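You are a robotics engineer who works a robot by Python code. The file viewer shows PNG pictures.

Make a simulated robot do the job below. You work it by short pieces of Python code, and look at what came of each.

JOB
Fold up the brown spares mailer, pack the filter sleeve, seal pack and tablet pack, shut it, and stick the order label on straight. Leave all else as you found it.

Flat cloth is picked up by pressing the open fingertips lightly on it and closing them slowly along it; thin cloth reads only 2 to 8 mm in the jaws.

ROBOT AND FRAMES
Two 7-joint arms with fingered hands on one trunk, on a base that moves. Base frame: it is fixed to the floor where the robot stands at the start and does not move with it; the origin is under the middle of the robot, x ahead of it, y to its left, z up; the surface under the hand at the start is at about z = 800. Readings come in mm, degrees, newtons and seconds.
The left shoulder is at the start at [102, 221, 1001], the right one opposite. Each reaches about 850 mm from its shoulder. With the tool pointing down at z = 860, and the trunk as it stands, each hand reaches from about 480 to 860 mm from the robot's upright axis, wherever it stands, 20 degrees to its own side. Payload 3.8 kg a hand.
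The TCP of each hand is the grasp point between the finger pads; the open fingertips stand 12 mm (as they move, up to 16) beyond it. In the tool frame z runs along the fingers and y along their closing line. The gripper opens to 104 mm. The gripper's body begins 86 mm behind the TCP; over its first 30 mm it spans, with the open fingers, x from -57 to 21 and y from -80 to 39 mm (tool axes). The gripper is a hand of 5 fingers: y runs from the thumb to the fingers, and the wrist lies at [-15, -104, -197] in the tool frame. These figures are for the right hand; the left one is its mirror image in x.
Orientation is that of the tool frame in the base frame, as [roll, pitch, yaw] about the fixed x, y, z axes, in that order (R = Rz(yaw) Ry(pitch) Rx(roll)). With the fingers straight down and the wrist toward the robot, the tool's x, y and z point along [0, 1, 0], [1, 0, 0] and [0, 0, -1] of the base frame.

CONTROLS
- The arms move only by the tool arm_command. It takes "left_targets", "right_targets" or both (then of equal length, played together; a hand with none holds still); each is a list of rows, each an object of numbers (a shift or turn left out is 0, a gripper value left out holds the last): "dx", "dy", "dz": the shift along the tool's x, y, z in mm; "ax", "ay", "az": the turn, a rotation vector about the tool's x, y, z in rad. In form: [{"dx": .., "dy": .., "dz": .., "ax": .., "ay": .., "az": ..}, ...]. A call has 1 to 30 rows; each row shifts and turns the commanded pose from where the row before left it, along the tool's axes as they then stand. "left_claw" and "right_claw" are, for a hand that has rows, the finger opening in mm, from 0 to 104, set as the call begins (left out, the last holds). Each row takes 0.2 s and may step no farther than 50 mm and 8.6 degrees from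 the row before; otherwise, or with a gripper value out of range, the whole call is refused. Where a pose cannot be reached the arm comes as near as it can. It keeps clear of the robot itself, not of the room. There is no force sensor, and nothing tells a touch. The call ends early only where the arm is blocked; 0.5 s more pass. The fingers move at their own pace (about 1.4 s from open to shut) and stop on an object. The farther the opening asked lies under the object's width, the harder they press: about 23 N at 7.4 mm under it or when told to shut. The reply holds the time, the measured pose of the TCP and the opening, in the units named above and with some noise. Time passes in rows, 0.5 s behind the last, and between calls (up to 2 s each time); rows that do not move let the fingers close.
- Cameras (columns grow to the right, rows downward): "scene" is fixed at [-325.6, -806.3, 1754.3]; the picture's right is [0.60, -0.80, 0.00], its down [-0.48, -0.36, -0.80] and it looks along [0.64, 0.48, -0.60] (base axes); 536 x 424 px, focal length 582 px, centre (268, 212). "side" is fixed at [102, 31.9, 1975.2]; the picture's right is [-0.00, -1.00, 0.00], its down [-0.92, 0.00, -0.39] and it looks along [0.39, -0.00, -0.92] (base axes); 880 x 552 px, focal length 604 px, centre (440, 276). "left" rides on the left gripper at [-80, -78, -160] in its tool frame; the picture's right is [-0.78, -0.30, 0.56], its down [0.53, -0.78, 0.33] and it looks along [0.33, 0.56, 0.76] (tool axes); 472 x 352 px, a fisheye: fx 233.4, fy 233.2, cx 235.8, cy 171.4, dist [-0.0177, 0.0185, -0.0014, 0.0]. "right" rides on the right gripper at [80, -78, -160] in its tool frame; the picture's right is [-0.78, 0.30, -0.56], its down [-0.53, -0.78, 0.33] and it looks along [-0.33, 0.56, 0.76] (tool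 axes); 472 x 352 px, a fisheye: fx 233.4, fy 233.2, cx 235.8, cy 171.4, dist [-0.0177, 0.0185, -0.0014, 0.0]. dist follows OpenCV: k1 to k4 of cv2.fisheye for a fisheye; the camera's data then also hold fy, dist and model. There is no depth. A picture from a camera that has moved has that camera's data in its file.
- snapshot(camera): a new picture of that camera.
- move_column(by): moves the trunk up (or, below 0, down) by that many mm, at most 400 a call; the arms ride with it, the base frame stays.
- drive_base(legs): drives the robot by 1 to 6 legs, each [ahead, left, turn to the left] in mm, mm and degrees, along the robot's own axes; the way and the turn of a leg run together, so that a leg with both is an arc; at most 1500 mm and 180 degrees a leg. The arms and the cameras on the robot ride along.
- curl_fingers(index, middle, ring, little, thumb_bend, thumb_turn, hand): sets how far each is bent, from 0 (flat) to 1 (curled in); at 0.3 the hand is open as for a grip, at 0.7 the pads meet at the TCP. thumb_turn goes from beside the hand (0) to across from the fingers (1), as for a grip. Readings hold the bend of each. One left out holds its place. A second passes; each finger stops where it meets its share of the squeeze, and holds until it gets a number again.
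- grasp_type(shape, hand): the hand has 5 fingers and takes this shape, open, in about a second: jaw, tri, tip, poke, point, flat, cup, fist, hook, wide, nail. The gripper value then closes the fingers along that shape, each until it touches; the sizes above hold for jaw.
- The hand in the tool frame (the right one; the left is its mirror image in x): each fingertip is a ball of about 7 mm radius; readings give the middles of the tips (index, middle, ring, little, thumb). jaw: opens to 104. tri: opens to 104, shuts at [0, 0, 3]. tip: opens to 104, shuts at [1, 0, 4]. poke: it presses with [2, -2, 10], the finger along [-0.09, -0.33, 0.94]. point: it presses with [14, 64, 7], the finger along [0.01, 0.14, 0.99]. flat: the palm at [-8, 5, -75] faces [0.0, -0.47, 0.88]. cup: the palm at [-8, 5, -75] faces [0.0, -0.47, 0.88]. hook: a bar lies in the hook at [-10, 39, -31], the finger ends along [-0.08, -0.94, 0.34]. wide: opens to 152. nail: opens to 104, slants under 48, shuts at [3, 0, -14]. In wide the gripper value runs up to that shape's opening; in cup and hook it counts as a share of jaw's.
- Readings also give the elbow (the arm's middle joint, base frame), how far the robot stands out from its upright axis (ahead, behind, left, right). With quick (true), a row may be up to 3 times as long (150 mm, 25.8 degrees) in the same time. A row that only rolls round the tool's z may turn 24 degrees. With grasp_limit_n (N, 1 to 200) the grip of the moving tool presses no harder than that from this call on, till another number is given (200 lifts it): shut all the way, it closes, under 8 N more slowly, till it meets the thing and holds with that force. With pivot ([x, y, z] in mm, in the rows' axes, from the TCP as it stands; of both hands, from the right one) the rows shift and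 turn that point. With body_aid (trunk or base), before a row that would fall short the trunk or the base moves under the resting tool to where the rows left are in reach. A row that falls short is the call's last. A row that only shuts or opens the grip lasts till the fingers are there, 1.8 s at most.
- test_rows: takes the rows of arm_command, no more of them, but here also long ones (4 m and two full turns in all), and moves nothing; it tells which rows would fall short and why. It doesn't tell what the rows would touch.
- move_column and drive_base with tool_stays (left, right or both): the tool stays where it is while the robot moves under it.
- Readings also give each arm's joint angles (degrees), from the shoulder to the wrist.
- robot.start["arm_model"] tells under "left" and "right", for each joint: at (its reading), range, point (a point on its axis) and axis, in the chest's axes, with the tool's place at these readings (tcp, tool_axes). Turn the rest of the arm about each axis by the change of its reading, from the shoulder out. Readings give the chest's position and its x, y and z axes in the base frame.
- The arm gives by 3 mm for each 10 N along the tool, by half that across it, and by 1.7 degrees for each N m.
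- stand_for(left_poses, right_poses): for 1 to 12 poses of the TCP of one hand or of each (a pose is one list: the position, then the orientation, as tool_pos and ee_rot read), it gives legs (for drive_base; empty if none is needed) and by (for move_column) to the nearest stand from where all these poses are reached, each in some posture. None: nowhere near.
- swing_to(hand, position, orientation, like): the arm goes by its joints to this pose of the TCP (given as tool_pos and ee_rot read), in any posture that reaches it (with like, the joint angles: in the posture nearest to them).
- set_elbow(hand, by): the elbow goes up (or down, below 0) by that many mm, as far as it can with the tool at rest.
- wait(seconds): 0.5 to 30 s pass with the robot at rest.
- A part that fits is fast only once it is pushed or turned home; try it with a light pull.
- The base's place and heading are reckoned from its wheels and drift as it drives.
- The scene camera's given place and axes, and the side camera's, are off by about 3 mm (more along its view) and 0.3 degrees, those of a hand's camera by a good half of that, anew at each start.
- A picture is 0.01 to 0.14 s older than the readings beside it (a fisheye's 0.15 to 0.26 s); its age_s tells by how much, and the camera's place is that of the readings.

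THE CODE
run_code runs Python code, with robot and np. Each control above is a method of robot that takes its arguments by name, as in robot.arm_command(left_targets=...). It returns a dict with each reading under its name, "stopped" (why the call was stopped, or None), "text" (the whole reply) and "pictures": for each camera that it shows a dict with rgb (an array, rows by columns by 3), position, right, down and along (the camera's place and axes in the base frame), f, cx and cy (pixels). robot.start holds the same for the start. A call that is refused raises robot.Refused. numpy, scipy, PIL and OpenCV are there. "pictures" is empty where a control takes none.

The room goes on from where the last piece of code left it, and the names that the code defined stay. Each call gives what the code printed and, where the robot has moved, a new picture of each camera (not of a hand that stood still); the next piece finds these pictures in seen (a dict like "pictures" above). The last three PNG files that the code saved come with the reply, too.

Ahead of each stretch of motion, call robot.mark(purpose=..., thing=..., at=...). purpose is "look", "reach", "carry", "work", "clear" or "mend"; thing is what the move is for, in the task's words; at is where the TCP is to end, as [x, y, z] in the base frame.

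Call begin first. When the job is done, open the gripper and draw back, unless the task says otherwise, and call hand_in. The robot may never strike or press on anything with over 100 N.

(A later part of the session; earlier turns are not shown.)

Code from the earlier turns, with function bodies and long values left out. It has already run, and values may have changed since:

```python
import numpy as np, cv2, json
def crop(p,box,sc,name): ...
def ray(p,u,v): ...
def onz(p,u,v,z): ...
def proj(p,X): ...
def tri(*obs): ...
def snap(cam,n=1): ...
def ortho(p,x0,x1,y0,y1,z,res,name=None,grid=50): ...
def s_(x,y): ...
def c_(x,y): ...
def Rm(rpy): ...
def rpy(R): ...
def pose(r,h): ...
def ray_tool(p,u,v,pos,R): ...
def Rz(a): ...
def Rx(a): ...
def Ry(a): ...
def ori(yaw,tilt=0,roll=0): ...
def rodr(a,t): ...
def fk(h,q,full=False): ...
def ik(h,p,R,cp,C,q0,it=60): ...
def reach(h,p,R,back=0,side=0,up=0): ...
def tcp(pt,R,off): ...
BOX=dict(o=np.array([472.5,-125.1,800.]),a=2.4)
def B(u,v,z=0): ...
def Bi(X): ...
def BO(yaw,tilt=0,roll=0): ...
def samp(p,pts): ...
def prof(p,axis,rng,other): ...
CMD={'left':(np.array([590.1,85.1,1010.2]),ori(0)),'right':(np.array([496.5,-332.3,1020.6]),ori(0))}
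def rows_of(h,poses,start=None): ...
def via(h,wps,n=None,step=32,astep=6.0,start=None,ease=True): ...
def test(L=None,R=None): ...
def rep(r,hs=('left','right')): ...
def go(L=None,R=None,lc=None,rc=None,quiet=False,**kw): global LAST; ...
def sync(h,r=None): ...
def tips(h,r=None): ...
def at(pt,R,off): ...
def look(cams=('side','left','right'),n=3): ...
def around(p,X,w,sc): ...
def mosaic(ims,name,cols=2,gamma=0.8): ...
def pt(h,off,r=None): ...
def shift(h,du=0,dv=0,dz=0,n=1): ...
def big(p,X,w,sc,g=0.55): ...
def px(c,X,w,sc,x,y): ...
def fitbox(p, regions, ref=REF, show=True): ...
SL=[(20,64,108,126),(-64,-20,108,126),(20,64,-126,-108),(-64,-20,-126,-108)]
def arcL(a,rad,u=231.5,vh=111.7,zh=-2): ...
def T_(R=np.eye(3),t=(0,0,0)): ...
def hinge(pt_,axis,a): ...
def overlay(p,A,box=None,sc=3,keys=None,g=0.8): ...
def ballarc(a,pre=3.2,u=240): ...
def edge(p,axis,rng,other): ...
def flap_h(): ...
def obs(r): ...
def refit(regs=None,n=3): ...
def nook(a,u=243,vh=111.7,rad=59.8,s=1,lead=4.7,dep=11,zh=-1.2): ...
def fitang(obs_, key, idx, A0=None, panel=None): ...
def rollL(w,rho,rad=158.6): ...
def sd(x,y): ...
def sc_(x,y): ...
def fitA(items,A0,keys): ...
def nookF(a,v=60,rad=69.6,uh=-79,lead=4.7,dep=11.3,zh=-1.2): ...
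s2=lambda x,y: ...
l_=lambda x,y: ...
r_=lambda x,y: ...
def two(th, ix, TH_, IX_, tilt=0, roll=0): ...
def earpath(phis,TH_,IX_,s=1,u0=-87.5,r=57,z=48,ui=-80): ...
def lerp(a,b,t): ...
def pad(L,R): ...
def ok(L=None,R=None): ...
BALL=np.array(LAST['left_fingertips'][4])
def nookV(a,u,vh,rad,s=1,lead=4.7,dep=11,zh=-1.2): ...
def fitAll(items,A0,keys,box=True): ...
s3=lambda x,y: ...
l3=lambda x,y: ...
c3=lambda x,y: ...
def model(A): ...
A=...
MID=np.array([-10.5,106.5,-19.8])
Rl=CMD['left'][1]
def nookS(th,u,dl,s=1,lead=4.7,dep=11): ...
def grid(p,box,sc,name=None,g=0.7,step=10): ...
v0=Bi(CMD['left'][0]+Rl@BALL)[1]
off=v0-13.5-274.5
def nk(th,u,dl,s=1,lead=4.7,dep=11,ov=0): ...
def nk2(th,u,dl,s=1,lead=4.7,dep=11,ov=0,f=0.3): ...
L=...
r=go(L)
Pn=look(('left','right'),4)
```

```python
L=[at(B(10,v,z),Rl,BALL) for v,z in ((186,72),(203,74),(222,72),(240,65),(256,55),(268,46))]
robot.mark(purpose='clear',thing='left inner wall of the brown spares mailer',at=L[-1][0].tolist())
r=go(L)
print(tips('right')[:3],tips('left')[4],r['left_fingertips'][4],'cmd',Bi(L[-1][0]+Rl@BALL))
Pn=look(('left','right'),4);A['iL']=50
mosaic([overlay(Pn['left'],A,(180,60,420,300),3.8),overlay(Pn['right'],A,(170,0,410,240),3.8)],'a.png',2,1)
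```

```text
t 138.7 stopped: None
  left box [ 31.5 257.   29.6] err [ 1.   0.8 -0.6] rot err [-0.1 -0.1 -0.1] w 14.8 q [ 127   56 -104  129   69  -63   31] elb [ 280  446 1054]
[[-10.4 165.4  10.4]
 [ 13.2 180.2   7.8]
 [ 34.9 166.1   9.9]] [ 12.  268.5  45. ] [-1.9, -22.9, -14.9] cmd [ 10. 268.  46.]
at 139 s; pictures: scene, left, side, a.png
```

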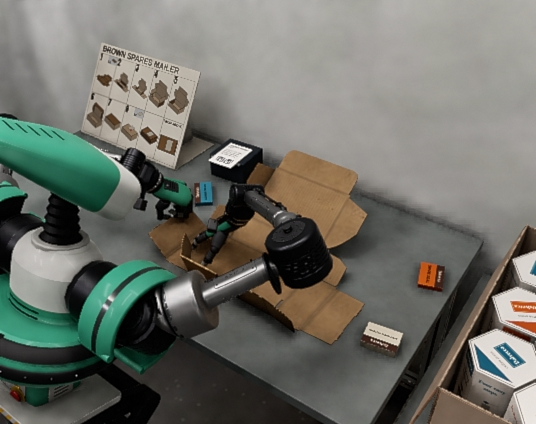

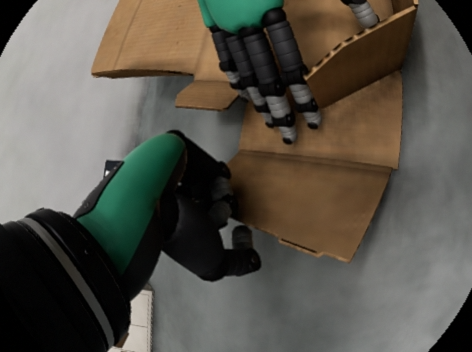

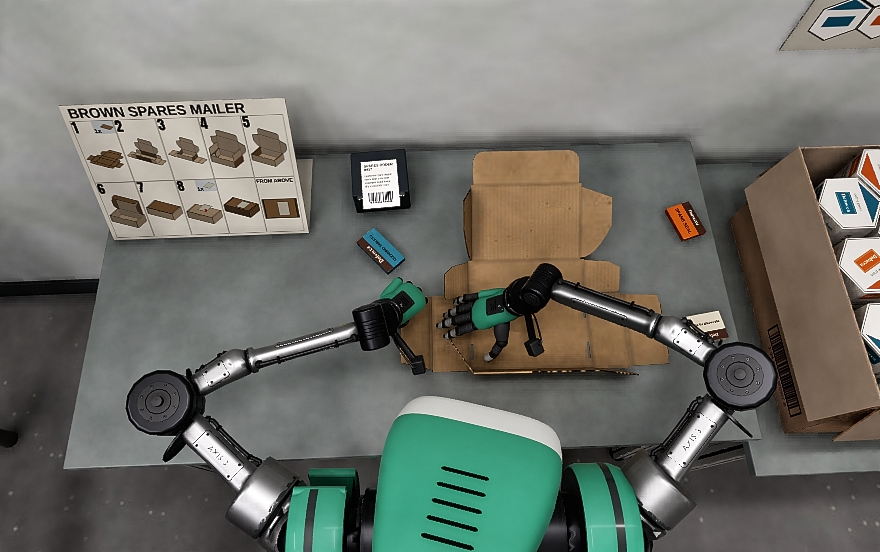

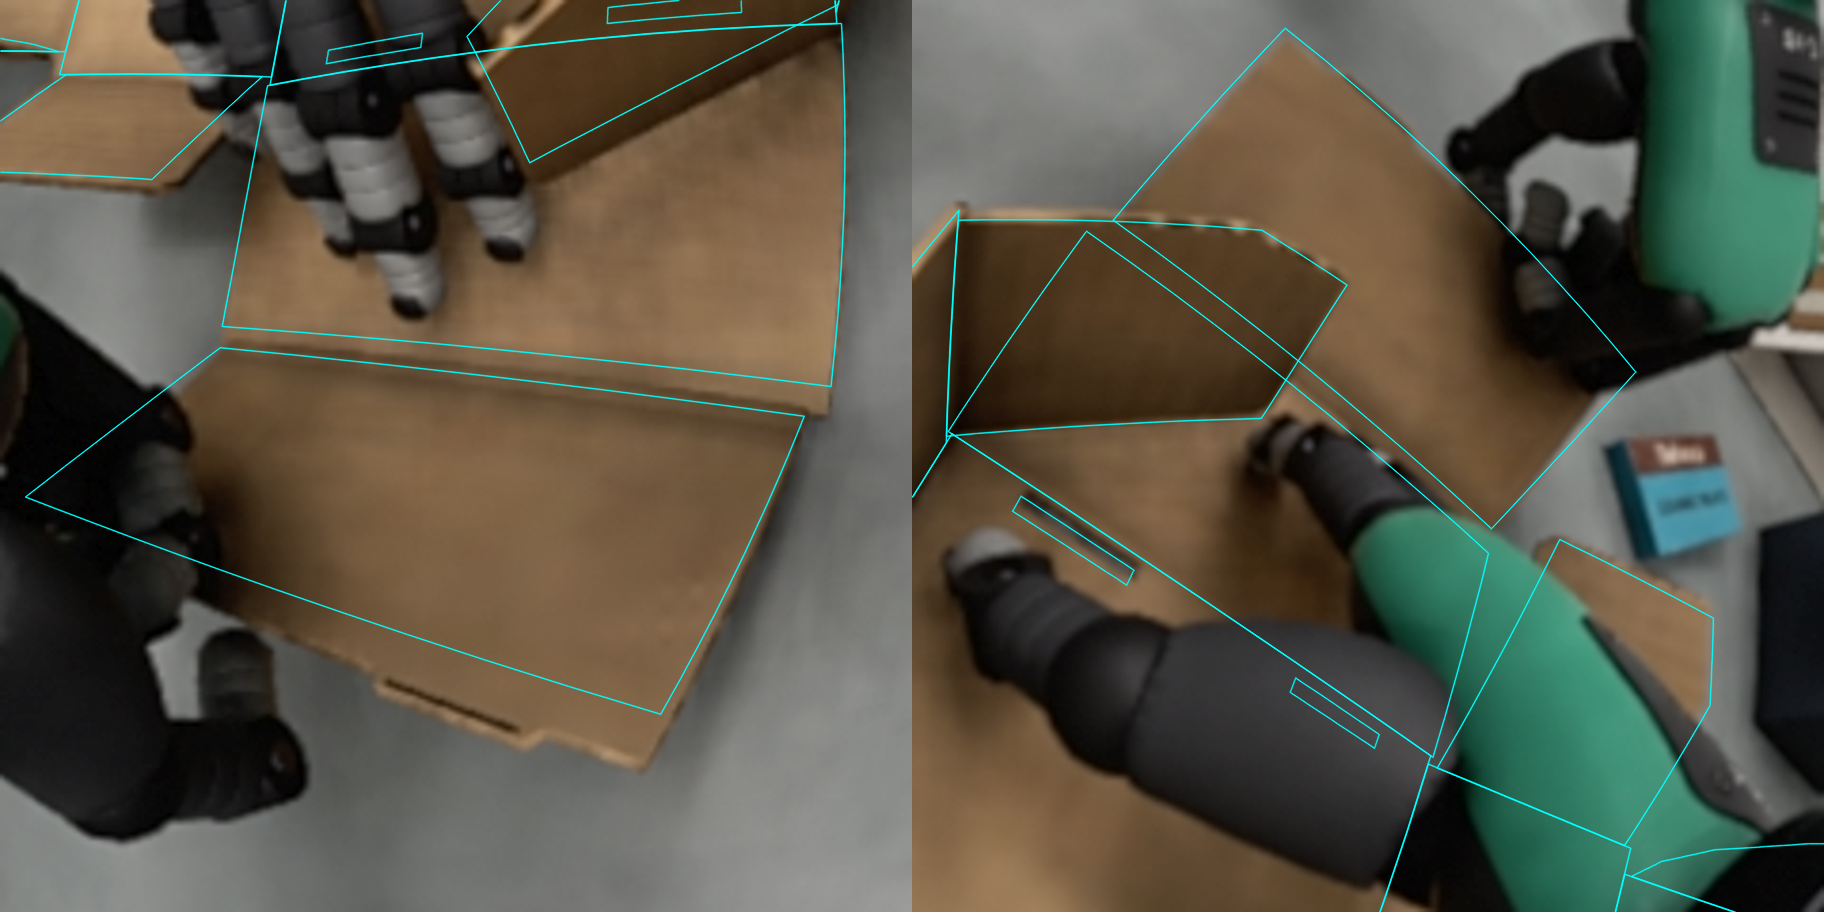

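```python
Rr=BO(88,-15)
R=[at(B(12,176,4),Rr,MID),at(B(12,172,13),Rr,MID)]+via('right',[at(B(12,120,18),Rr,MID),at(B(14,66,15),Rr,MID),at(B(14,60,7),Rr,MID)],n=5,start=at(B(12,172,13),Rr,MID))+[at(B(14,60,0),Rr,MID),at(B(14,60,-7),Rr,MID)]
L=via('left',[at(B(2,269,50),Rl,BALL)],n=9)
print(ok(L,R))
robot.mark(purpose='reach',thing='base of the brown spares mailer (hold it down)',at=R[-1][0].tolist())
r=go(L,R)
print(tips('right')[:3],tips('left')[4])
Pn=look(('left','right','side'),4);A['iL']=45;A['ebL']=58
x=fitbox(Pn['side'],[SL[0],SL[1],SL[3],(-90,90,-285,-265),(-90,-70,130,190)]);print(BOX)
mosaic([overlay(Pn['left'],A,(180,20,440,280),3.5),overlay(Pn['right'],A,(150,0,410,260),3.5)],'a.png',2,1)
```

```text
True
t 141.0 stopped: None
  left box [ 23.2 257.1  34.8] err [ 0.7 -0.1  0.6] rot err [ 0.1  0.  -0.1] w 14.8 q [ 128   56 -104  131   70  -64   32] elb [ 278  447 1057]
  right box [  1.9 -48.2   5.6] err [ 2.2 -0.5  4.2] rot err [ 2.4 -0.4 -0.1] w 79.6 q [-37 119  53 113 121 -62 -51] elb [ 246 -467 1080]
[[-6.5 50.8  9. ]
 [16.5 65.3  6.1]
 [38.8 51.8  8.5]] [  3.7 268.6  50.3]
box fit [476.56, -151.14, -3.0] rms 0.75
{'o': array([ 477. , -149.9,  800. ]), 'a': 1.4}
at 141 s; pictures: scene, right, left, side, a.png
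```

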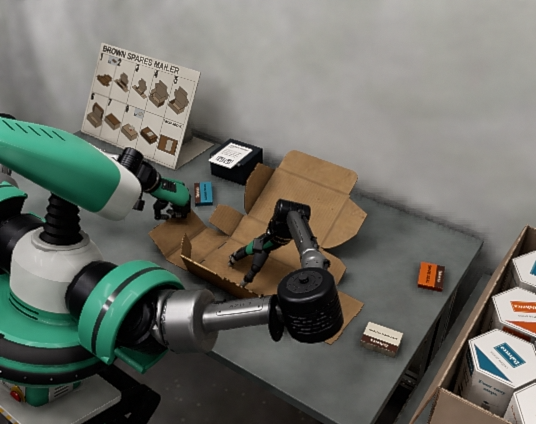

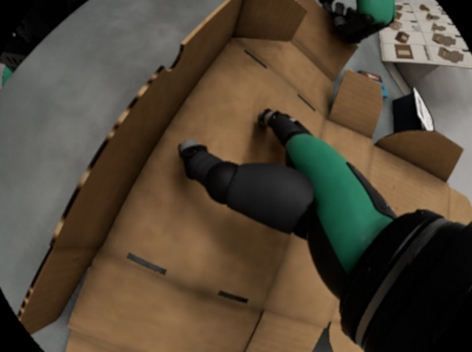

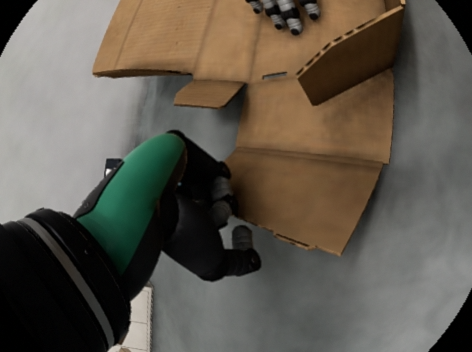

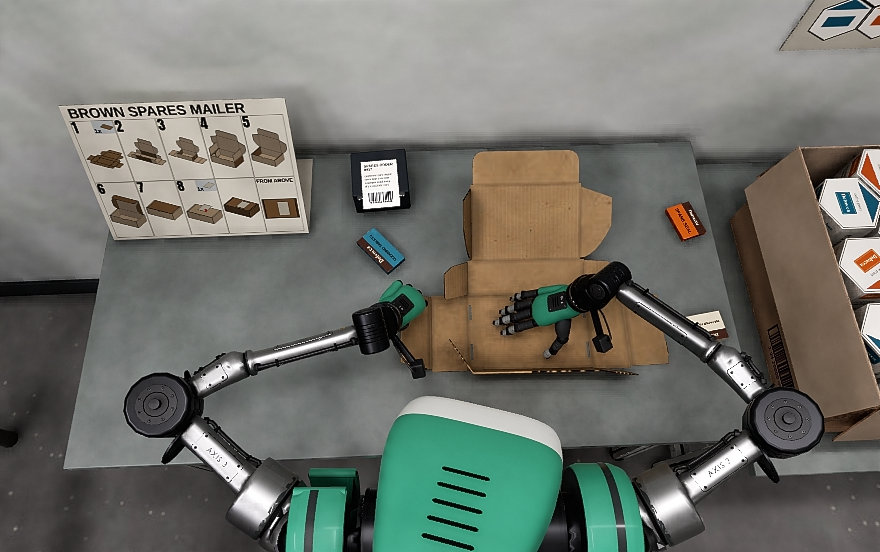

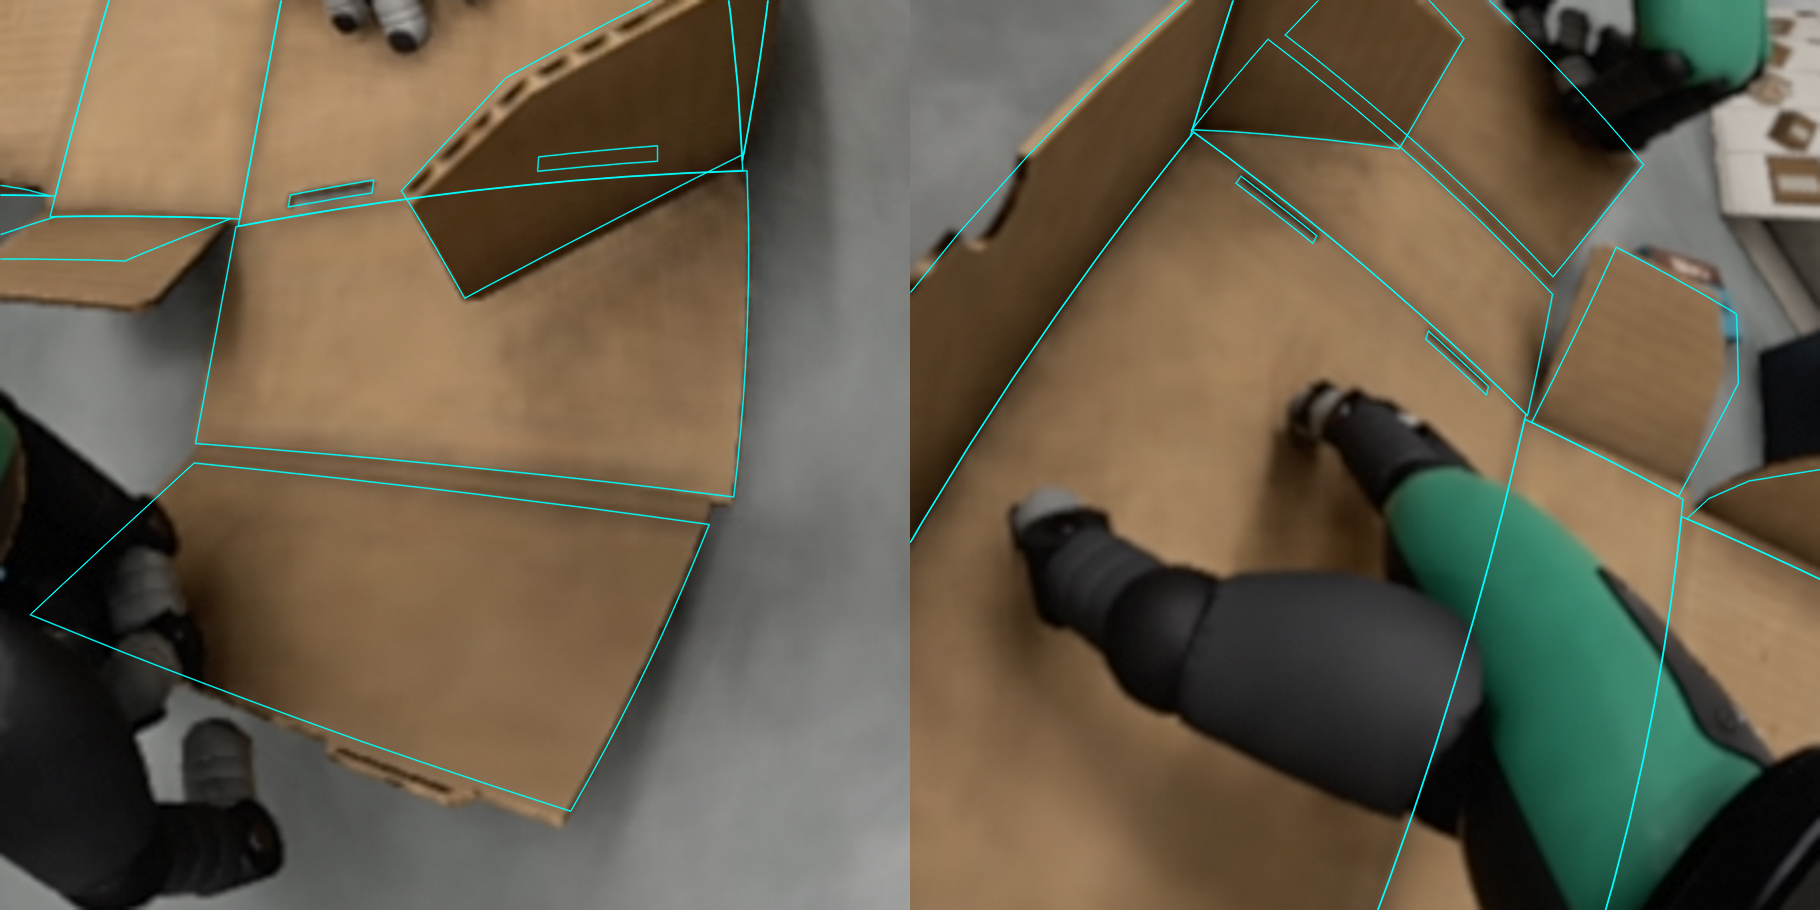

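```python
A['ebL']=45
TH=np.array([0,-60,2.])
def onInner(phi,th,r,u,n=8.2,s=1):
    f=np.radians(phi);a=np.radians(phi+th/2);p=np.radians(phi+th)
    v=123+73.5*np.cos(f)+7*np.cos(a)+r*np.cos(p)+n*np.sin(p);z=-1.2+73.5*np.sin(f)+7*np.sin(a)+r*np.sin(p)-n*np.cos(p)
    return B(u,s*v,z)
print(robot.start['arm_model']['left'])
for yaw in (-90,-75):
  for tl in (45,50):
    W=[at(B(5,275,70),BO(-60,15,8),TH),at(B(5,262,45),BO(yaw,tl),TH),at(B(5,228,12),BO(yaw,tl),TH),at(onInner(50,55,16,5),BO(yaw,40),TH),at(onInner(100,50,12,5),BO(yaw,30),TH)]
    print(yaw,tl,ok(via('left',W)))
```

```text
{'at': [99.4, 21.57, -41.85, 98.0, 46.61, -115.17, 47.38], 'range': [[-66.0, 170.0], [-23.0, 147.0], [-147.0, 147.0], [2.0, 144.0], [-164.0, 164.0], [-115.0, 115.0], [-172.0, 172.0]], 'point': [[39.6, 152.1, 0.2], [39.6, 221.2, 0.2], [120.0, 253.4, 13.5], [311.1, 310.2, 67.5], [337.5, 248.6, 153.5], [335.6, 100.1, 319.9], [381.1, 100.1, 289.1]], 'axis': [[0.0, -1.0, 0.0001], [-0.1636, 0.0001, 0.9865], [-0.9174, -0.3677, -0.1521], [0.3793, -0.6927, -0.6134], [0.0087, 0.6655, -0.7463], [-0.4118, -0.6777, -0.6092], [-0.8284, -0.0001, 0.5601]], 'slides': [False, False, False, False, False, False, False], 'tcp': [498.4, 85.1, 167.3], 'tool_axes': [[-0.0006, 1.0, -0.0007], [0.9459, 0.0008, 0.3245], [0.3245, -0.0004, -0.9459]]}
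-90 45 True
-90 50 True
-75 45 True
-75 50 True
at 141 s; pictures: scene, side
```

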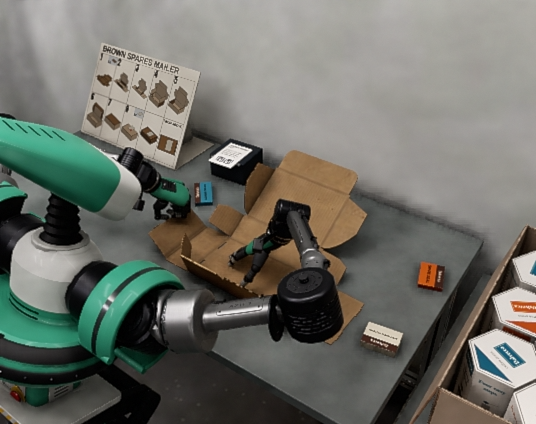

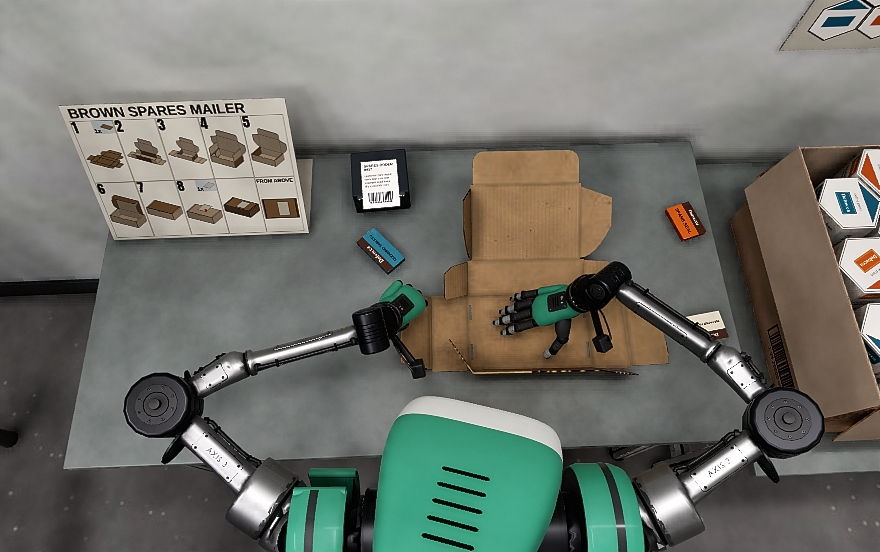

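```python
Rj=BO(-90,50)
P1=at(B(6,281,55),Rj,TH)
L=via('left',[at(B(3,276,62),BO(-54,6,12),BALL),P1],astep=7.5)
robot.mark(purpose='reach',thing='left side wall of the brown spares mailer',at=at(B(6,226,10),Rj,TH)[0].tolist())
r=go(L)
r=robot.grasp_type(shape='jaw',hand='left');LAST=r;print(r['left_fingertips'])
L=via('left',[at(B(6,255,29),Rj,TH),at(B(6,236,12.5),Rj,TH),at(B(6,227,10),Rj,TH)],n=5)
r=go(L)
print(r['left_fingertips'],tips('left'))
Pn=look(('left','right','side'),3)
mosaic([overlay(Pn['left'],A,None,2),overlay(Pn['right'],A,None,2)],'a.png',2,1)
```

```text
t 144.2 stopped: None
  left box [  5.7 245.9 101. ] err [-0.3  2.  -1.2] rot err [-0.1 -0.   0.2] w 14.8 q [ 73  71 -58 112 164 -51 -85] elb [209 490 943]
[[-5.9, 55.4, 2.7], [11.0, 52.2, 4.0], [27.6, 53.8, 1.0], [42.8, 48.6, -14.2], [-1.1, -56.4, 2.4]]
t 146.8 stopped: None
  left box [  4.9 191.   57.7] err [-1.1  1.1  0.5] rot err [0.1 0.1 0.1] w 99.6 q [ 61  60 -50 112 149 -46 -81] elb [226 462 889]
[[-6.2, 58.0, 3.0], [11.0, 58.9, 3.6], [28.2, 59.1, 0.1], [43.9, 54.5, -18.3], [-0.2, -60.3, 0.8]] [[ -1.2 151.4 100.1]
 [ 16.  150.4 100.4]
 [ 33.2 153.  102.8]
 [ 48.9 170.  111.1]
 [  4.5 229.3  11.1]]
at 147 s; pictures: scene, left, side, a.png
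```

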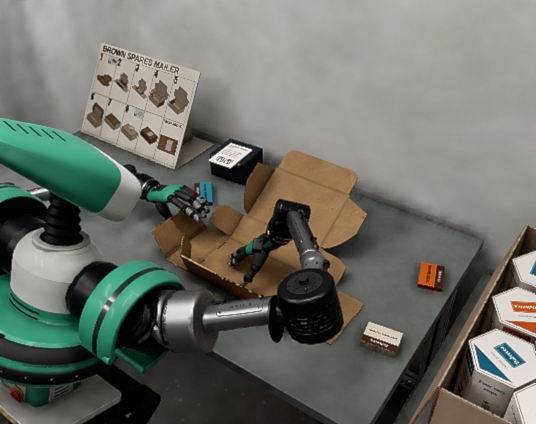

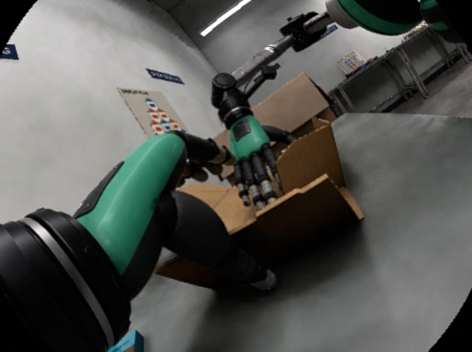

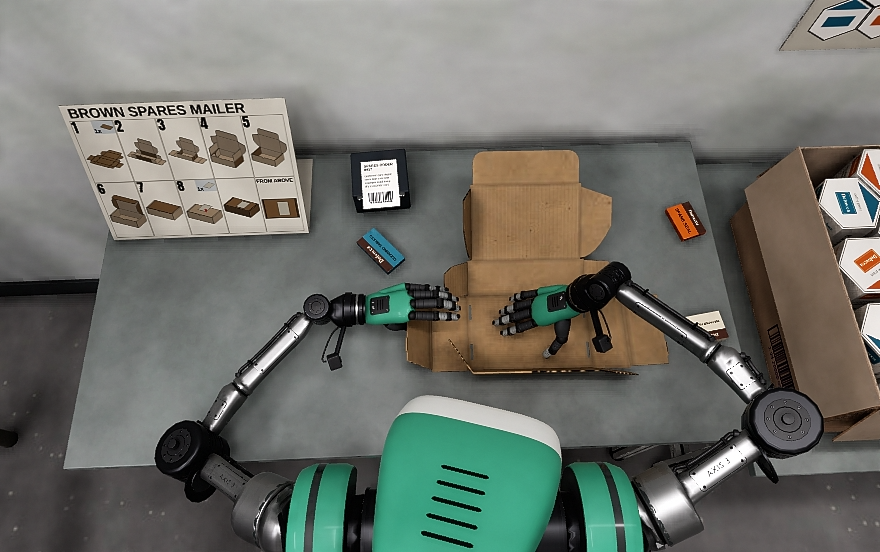

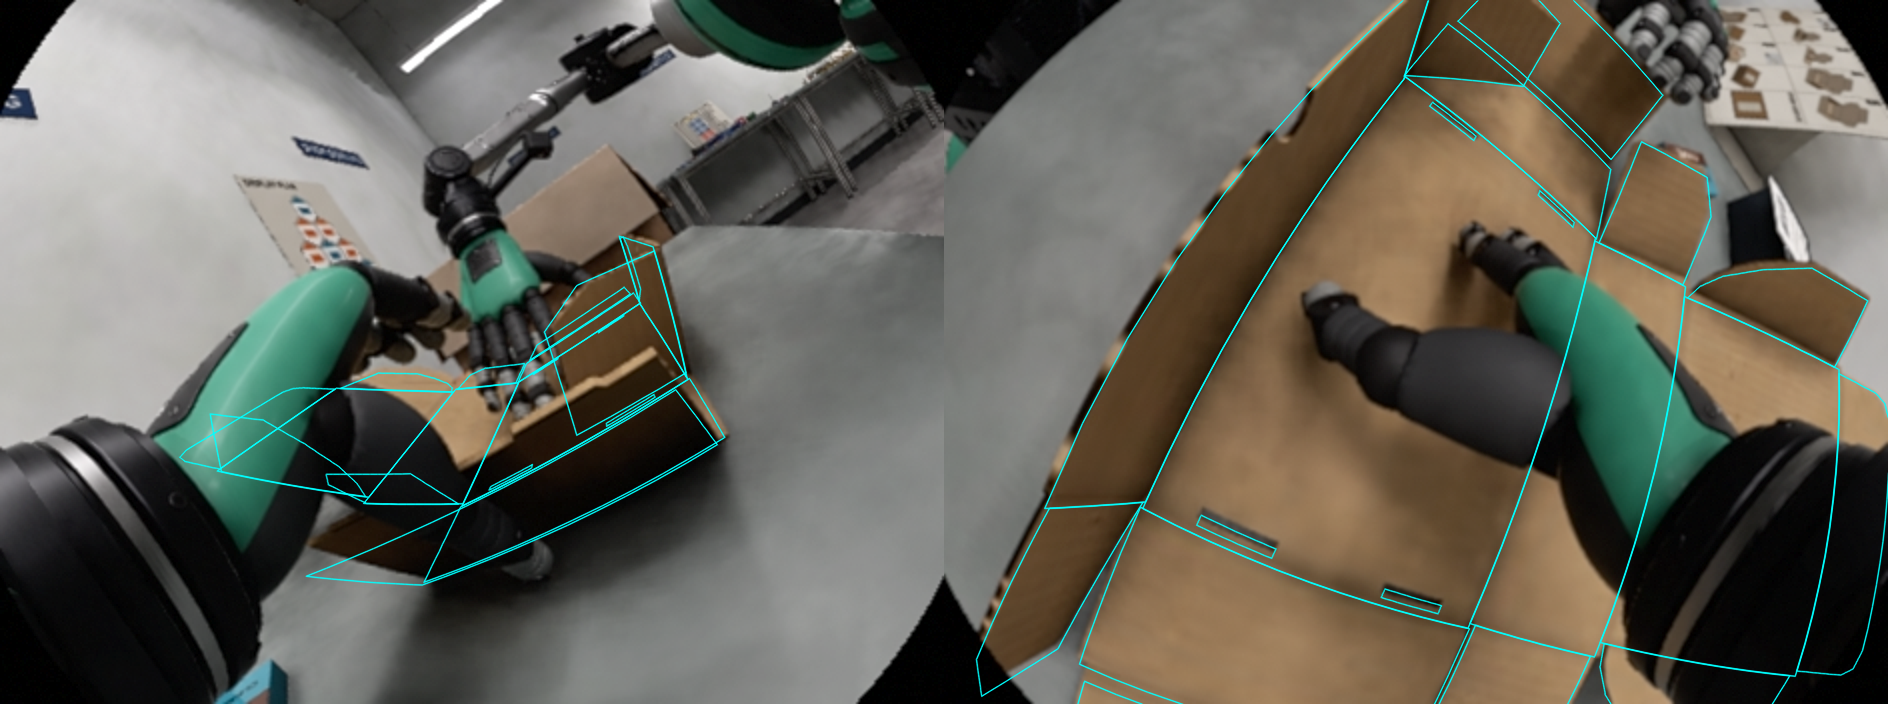

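```python
L=[at(onInner(f,th,r_,6),BO(-90,tl),TH) for f,th,r_,tl in ((1,56,20,50),(6,58,19,50),(13,58,18,49),(22,58,17,48),(32,58,16,46),(42,57,15,44),(50,56,15,42))]
print([Bi(p+R_@TH).round(1).tolist() for p,R_ in L])
robot.mark(purpose='work',thing='left side wall of the brown spares mailer',at=L[-1][0].tolist())
r=go(L)
print(r['left_fingertips'][4],tips('left')[4],tips('right')[1],pose(r,'right')[0]-CMD['right'][0])
Pn=look(('left','right'),3);A['sL']=48;A['iL']=56
mosaic([overlay(Pn['left'],A,None,2,keys=['sL','iL','base','f']),overlay(Pn['right'],A,None,2)],'a.png',2,1)
```

```text
[[6.0, 220.4, 15.8], [6.0, 217.5, 24.0], [6.0, 213.4, 34.4], [6.0, 206.6, 47.1], [6.0, 196.9, 59.9], [6.0, 185.7, 70.7], [6.0, 175.4, 78.6]]
t 148.8 stopped: None
  left box [  4.3 134.8 121.3] err [-1.7  2.6  1. ] rot err [-0.1 -0.3 -0. ] w 97.8 q [ 78  52 -55 114 130 -43 -52] elb [283 436 914]
[-0.3, -61.7, -1.3] [  4.2 181.5  80.9] [15.2 66.6  5.8] [1.3 0.7 3.7]
at 149 s; pictures: scene, left, side, a.png
```

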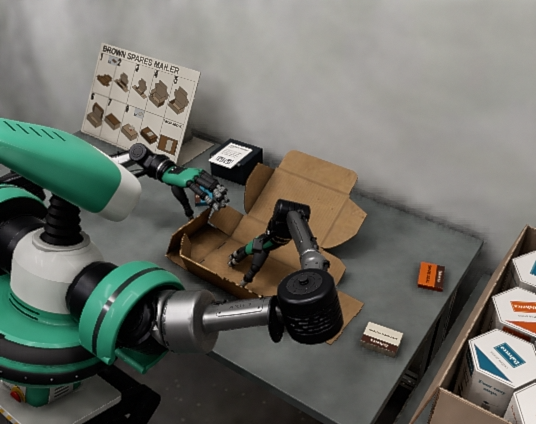

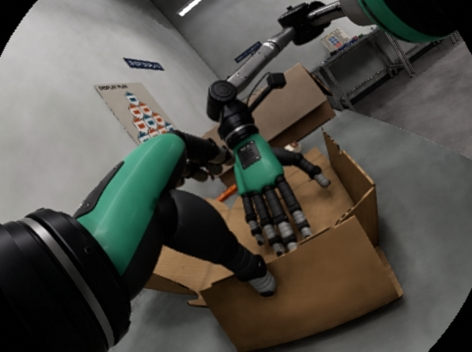

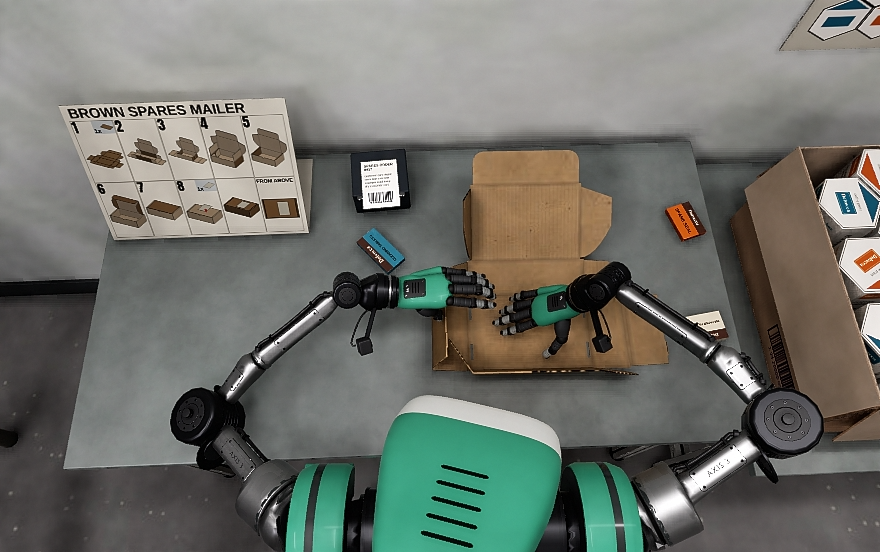

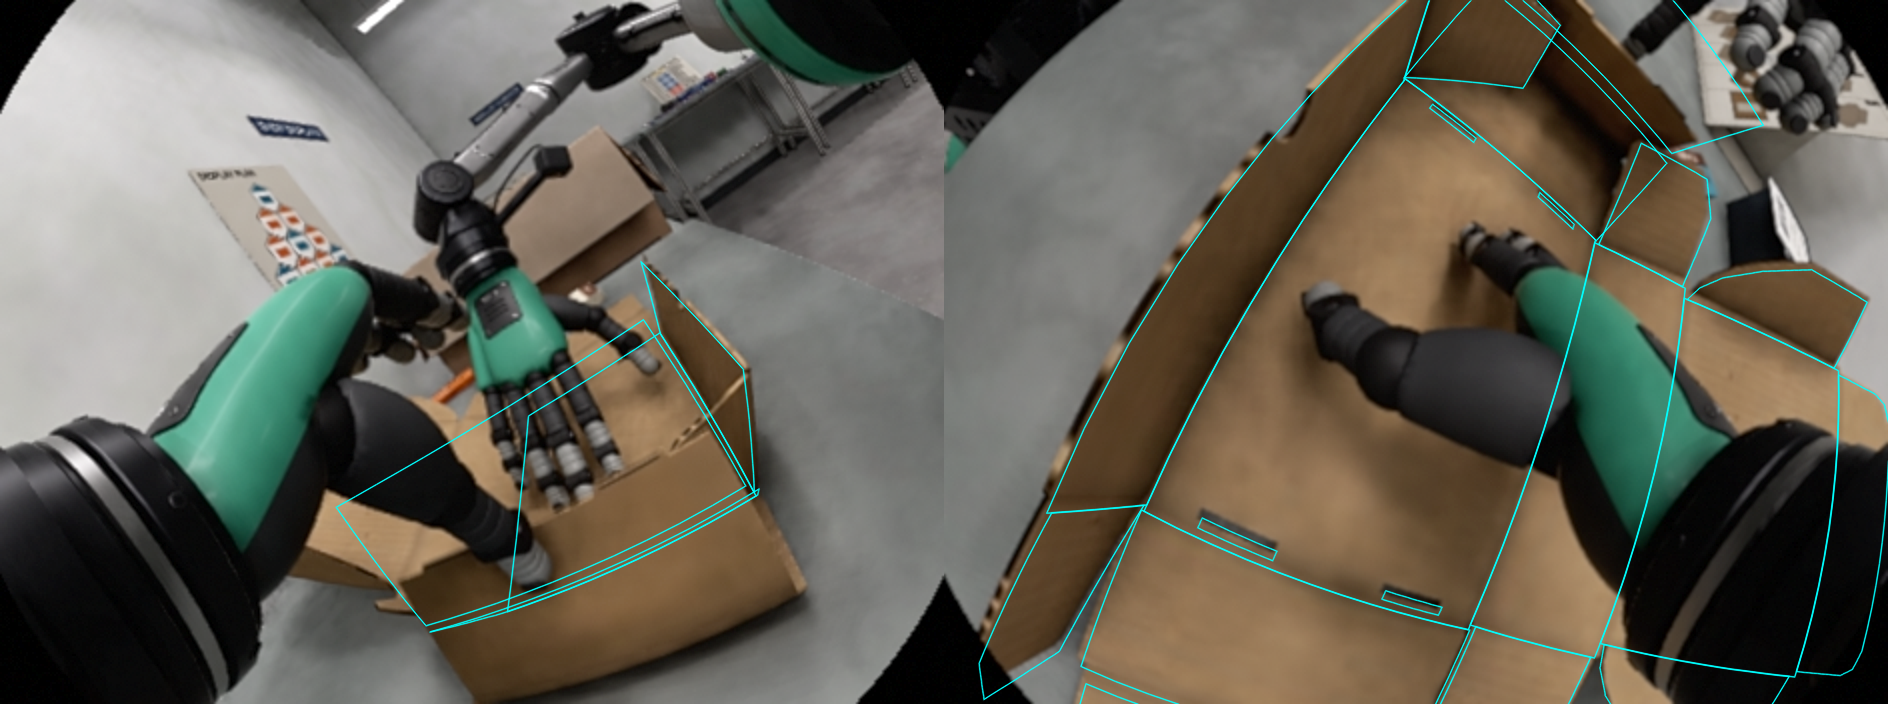

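```python
Pn=look(('left','right','side'),4)
grid(Pn['left'],(170,200,420,352),6,'a.png')
grid(Pn['right'],(240,0,420,130),7,'b.png')
grid(Pn['side'],(400,270,520,390),8,'c.png')
```

```text
at 149 s; pictures: a.png, b.png, c.png
```

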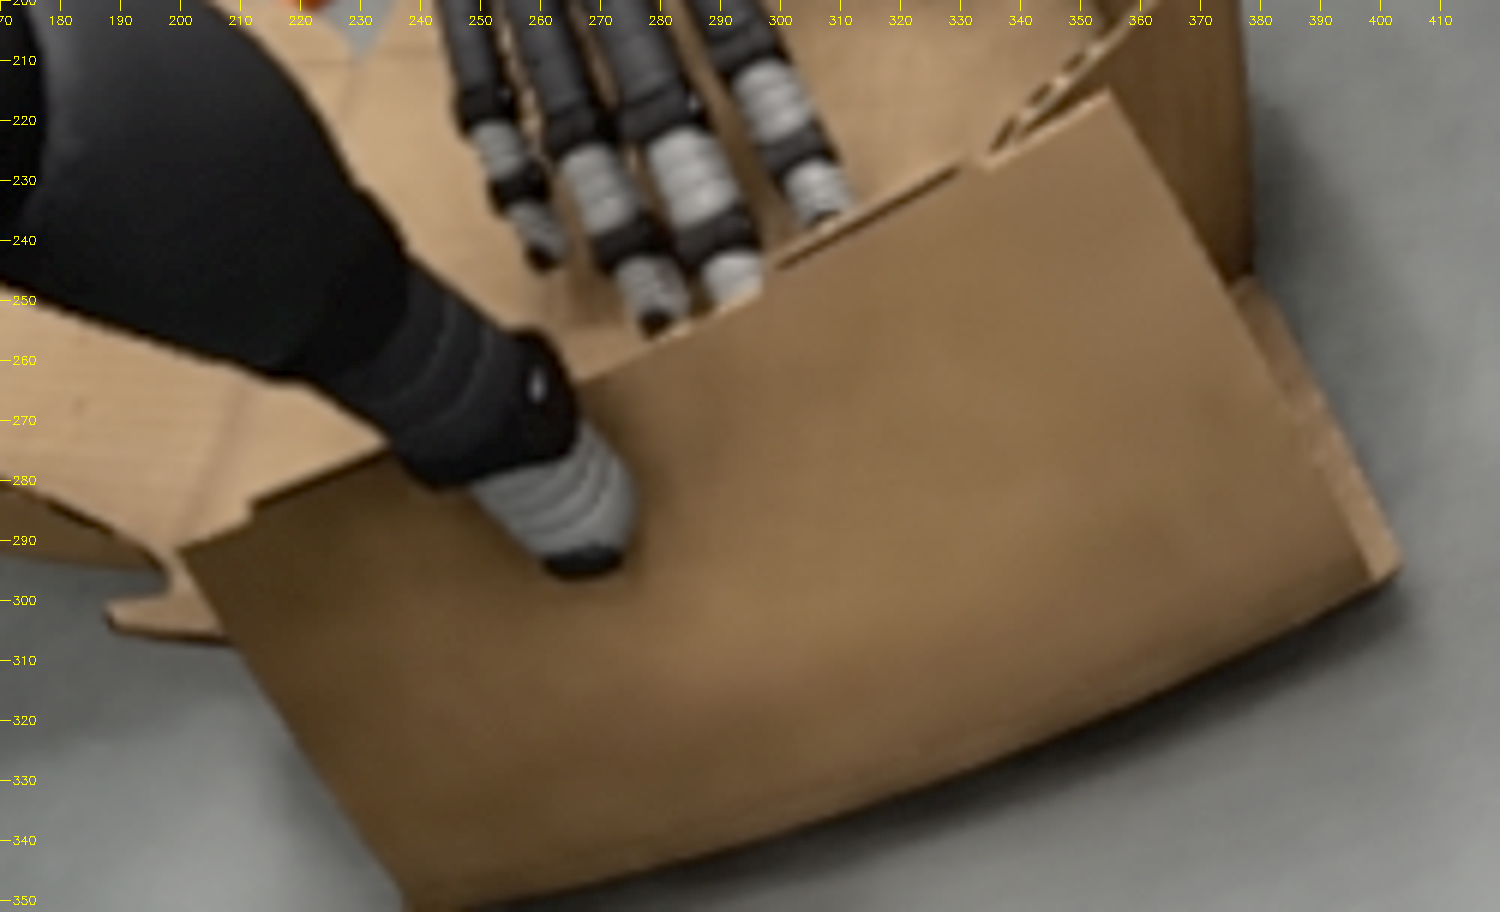

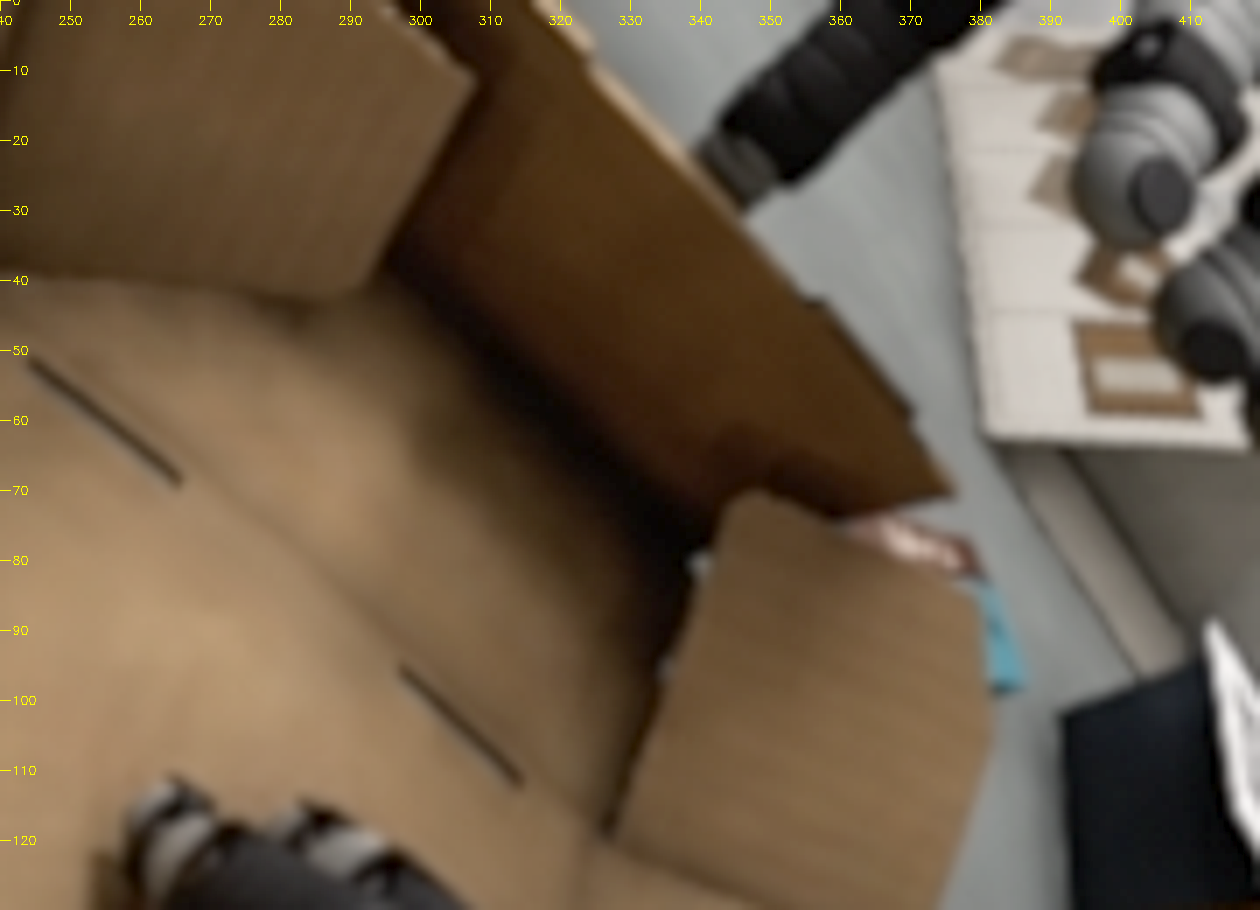

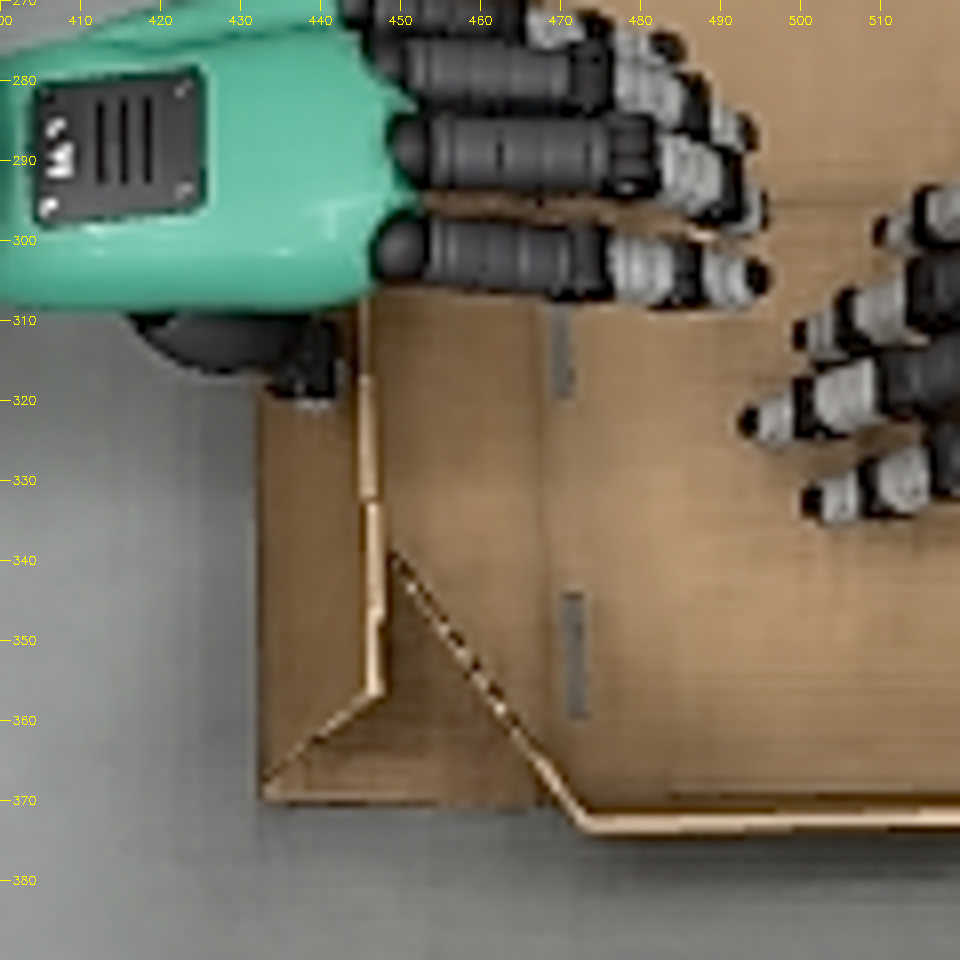

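```python
pl,pr,ps=Pn['left'],Pn['right'],Pn['side']
for nm,obs in dict(inF=[(pl,354.5,215),(ps,447,356.3)],inB=[(pl,199.8,291.8),(pr,376.5,70.5)],outF=[(pl,403.3,294.3),(ps,433,369.8)],baseF=[(pl,379,246),(ps,469,370)]).items():
    X,e=tri(*obs);print(nm,Bi(X),e)
items=[((pl,354.5,215),'iL',1),((ps,447,356.3),'iL',1),((pl,199.8,291.8),'iL',2),((pr,376.5,70.5),'iL',2),((pl,403.3,294.3),'sL',1),((ps,433,369.8),'sL',1)]
A2=fitAll(items,dict(A,sL=8,iL=105),['sL','iL'],box=False)
```

```text
inF [-74.2 170.3  89.3] [0.2, 0.2]
inB [ 72.1 166.8  85.3] [0.4, 0.4]
outF [-80.5 197.1  14.7] [0.0, 0.0]
baseF [-80.6 126.2   4.9] [0.3, 0.3]
{'o': array([ 477. , -149.9,  800. ]), 'a': 1.4} {'dL': 76, 'b': 26, 'l': 7, 'f': 73, 'efL': 56, 'efR': -8, 'ebL': 45, 'iL': 104.8, 'sL': 11.8} res [ 0.9  1.4  2.2  0.4 -0.5  0.4  0.9  1.6 -1.6 -1.9  1.1 -0.3]
at 149 s; pictures: none, as the robot has not moved
```

```python
PJ=np.array([0,0,3.5])
seq=[(0,52,36),(3,72,20),(10,86,4),(22,85,-4),(35,78,-8),(50,69,-11),(65,60,-14),(80,52,-16),(92,47,-18)]
W=[at(onInner(f,th,52,6,n=0),BO(-90,tl),PJ) for f,th,tl in seq]
print([Bi(p).round(0).tolist() for p,_ in W])
L=via('left',W,n=24)
r=test(L)
cp=np.array(LAST['chest position']);C=np.array(LAST['chest axes']).T
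q=np.array(LAST['left_joint angles'])
for p,R_ in L[::2]:
    q,e,m,el=ik('left',p,R_,cp,C,q,30);print(q.round(0),round(e,1),round(m),el.round(0))
```

```text
[[6.0, 237.0, 46.0], [6.0, 216.0, 61.0], [6.0, 194.0, 72.0], [6.0, 179.0, 86.0], [6.0, 164.0, 99.0], [6.0, 145.0, 111.0], [6.0, 123.0, 118.0], [6.0, 98.0, 120.0], [6.0, 77.0, 116.0]]
every row is in reach
left fingertips at the last pose, as now bent (base frame): [[477.0, -126.0, 895.0], [494.0, -126.0, 894.0], [511.0, -127.0, 898.0], [526.0, -130.0, 917.0], [480.0, -11.0, 938.0]]
[ 66.  49. -42. 114. 122. -50. -49.] 0.0 30 [269. 428. 877.]
[ 55.  47. -31. 114. 119. -58. -51.] 0.0 30 [245. 427. 848.]
[ 47.  46. -22. 113. 116. -65. -53.] 0.0 31 [225. 424. 828.]
[ 43.  44. -17. 112. 114. -70. -54.] 0.0 32 [214. 420. 817.]
[ 46.  44. -19. 113. 110. -73. -50.] 0.0 31 [225. 420. 824.]
[ 58.  45. -28. 114. 104. -75. -40.] 0.0 30 [256. 419. 850.]
[ 70.  45. -38. 114. 100. -78. -32.] 0.0 30 [288. 414. 882.]
[ 83.  42. -50. 111.  98. -81. -25.] 0.0 33 [319. 401. 919.]
[ 97.  37. -60. 107.  98. -84. -20.] 0.0 31 [346. 378. 963.]
[108.  30. -68. 101. 100. -86. -16.] 0.0 29 [ 368.  343. 1007.]
[114.  23. -74.  95. 102. -86. -14.] 0.0 29 [ 380.  309. 1034.]
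[117.  17. -77.  90. 102. -86. -13.] 0.0 29 [ 385.  280. 1047.]
at 149 s; pictures: scene, side
```

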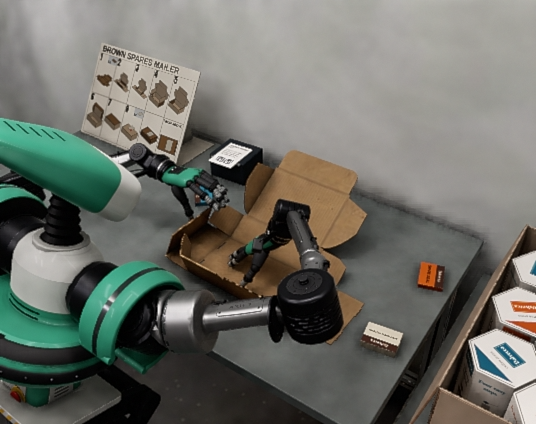

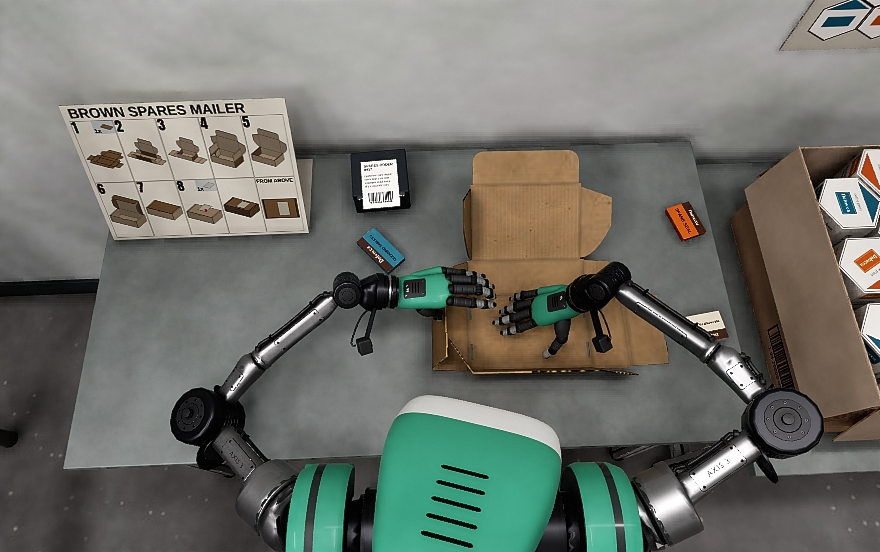

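```python
L=[]
T=[(181,79),(188,72),(196,65),(203,60),(209,56.5),(213,54.5),(215,54)];ts=np.arange(1,8)/7
for (v,z),t in zip(T,ts):
    tl=42+(10-42)*t;y=-60+51*t
    L.append(at(B(6,v+2*(1-t),z),BO(-90,tl),np.array([0,y,2.5])))
L+= [L[-1]]*2
print([Bi(p).round(0).tolist() for p,_ in L])
R=shift('right',0,0,-4,n=9)
print(ok(L,R))
robot.mark(purpose='mend',thing='left side wall of the brown spares mailer (pinch it)',at=L[-1][0].tolist())
r=go(L,R,lc=0)
print(r['left_fingertips'],tips('left'),tips('right')[:3])
Pn=look(('left','right'),3);A['sL']=3;A['iL']=82
mosaic([overlay(Pn['left'],A,None,2,keys=['sL','iL','base','f']),overlay(Pn['right'],A,None,2)],'a.png',2,1)
```

```text
[[6.0, 142.0, 113.0], [6.0, 153.0, 99.0], [6.0, 165.0, 85.0], [6.0, 177.0, 75.0], [6.0, 188.0, 67.0], [6.0, 198.0, 61.0], [6.0, 207.0, 58.0], [6.0, 207.0, 58.0], [6.0, 207.0, 58.0]]
True
t 151.5 stopped: None
  left box [  6.8 208.6  59.7] err [0.8 2.1 1.7] rot err [-0.   0.1  0.2] w 60.9 q [ 95  55 -68 113 113 -63 -36] elb [288 445 964]
  right box [  1.5 -45.6   4.5] err [1.7 2.  7.1] rot err [ 3.5 -0.7 -0.2] w 78.7 q [-37 118  53 113 122 -61 -51] elb [ 244 -466 1074]
[[-5.8, 16.3, 3.8], [11.2, 24.0, 4.1], [26.7, 23.7, 0.1], [43.0, 43.5, -13.2], [-0.8, -55.5, 2.7]] [[  1.1 191.9  58.8]
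 [ 18.1 184.3  59.8]
 [ 33.6 185.3  63.7]
 [ 50.  168.2  80.2]
 [  5.8 262.8  47.4]] [[-5.8 52.7  8.2]
 [16.3 66.6  6.4]
 [38.2 52.3  8.6]]
at 154 s; pictures: scene, left, side, a.png
```

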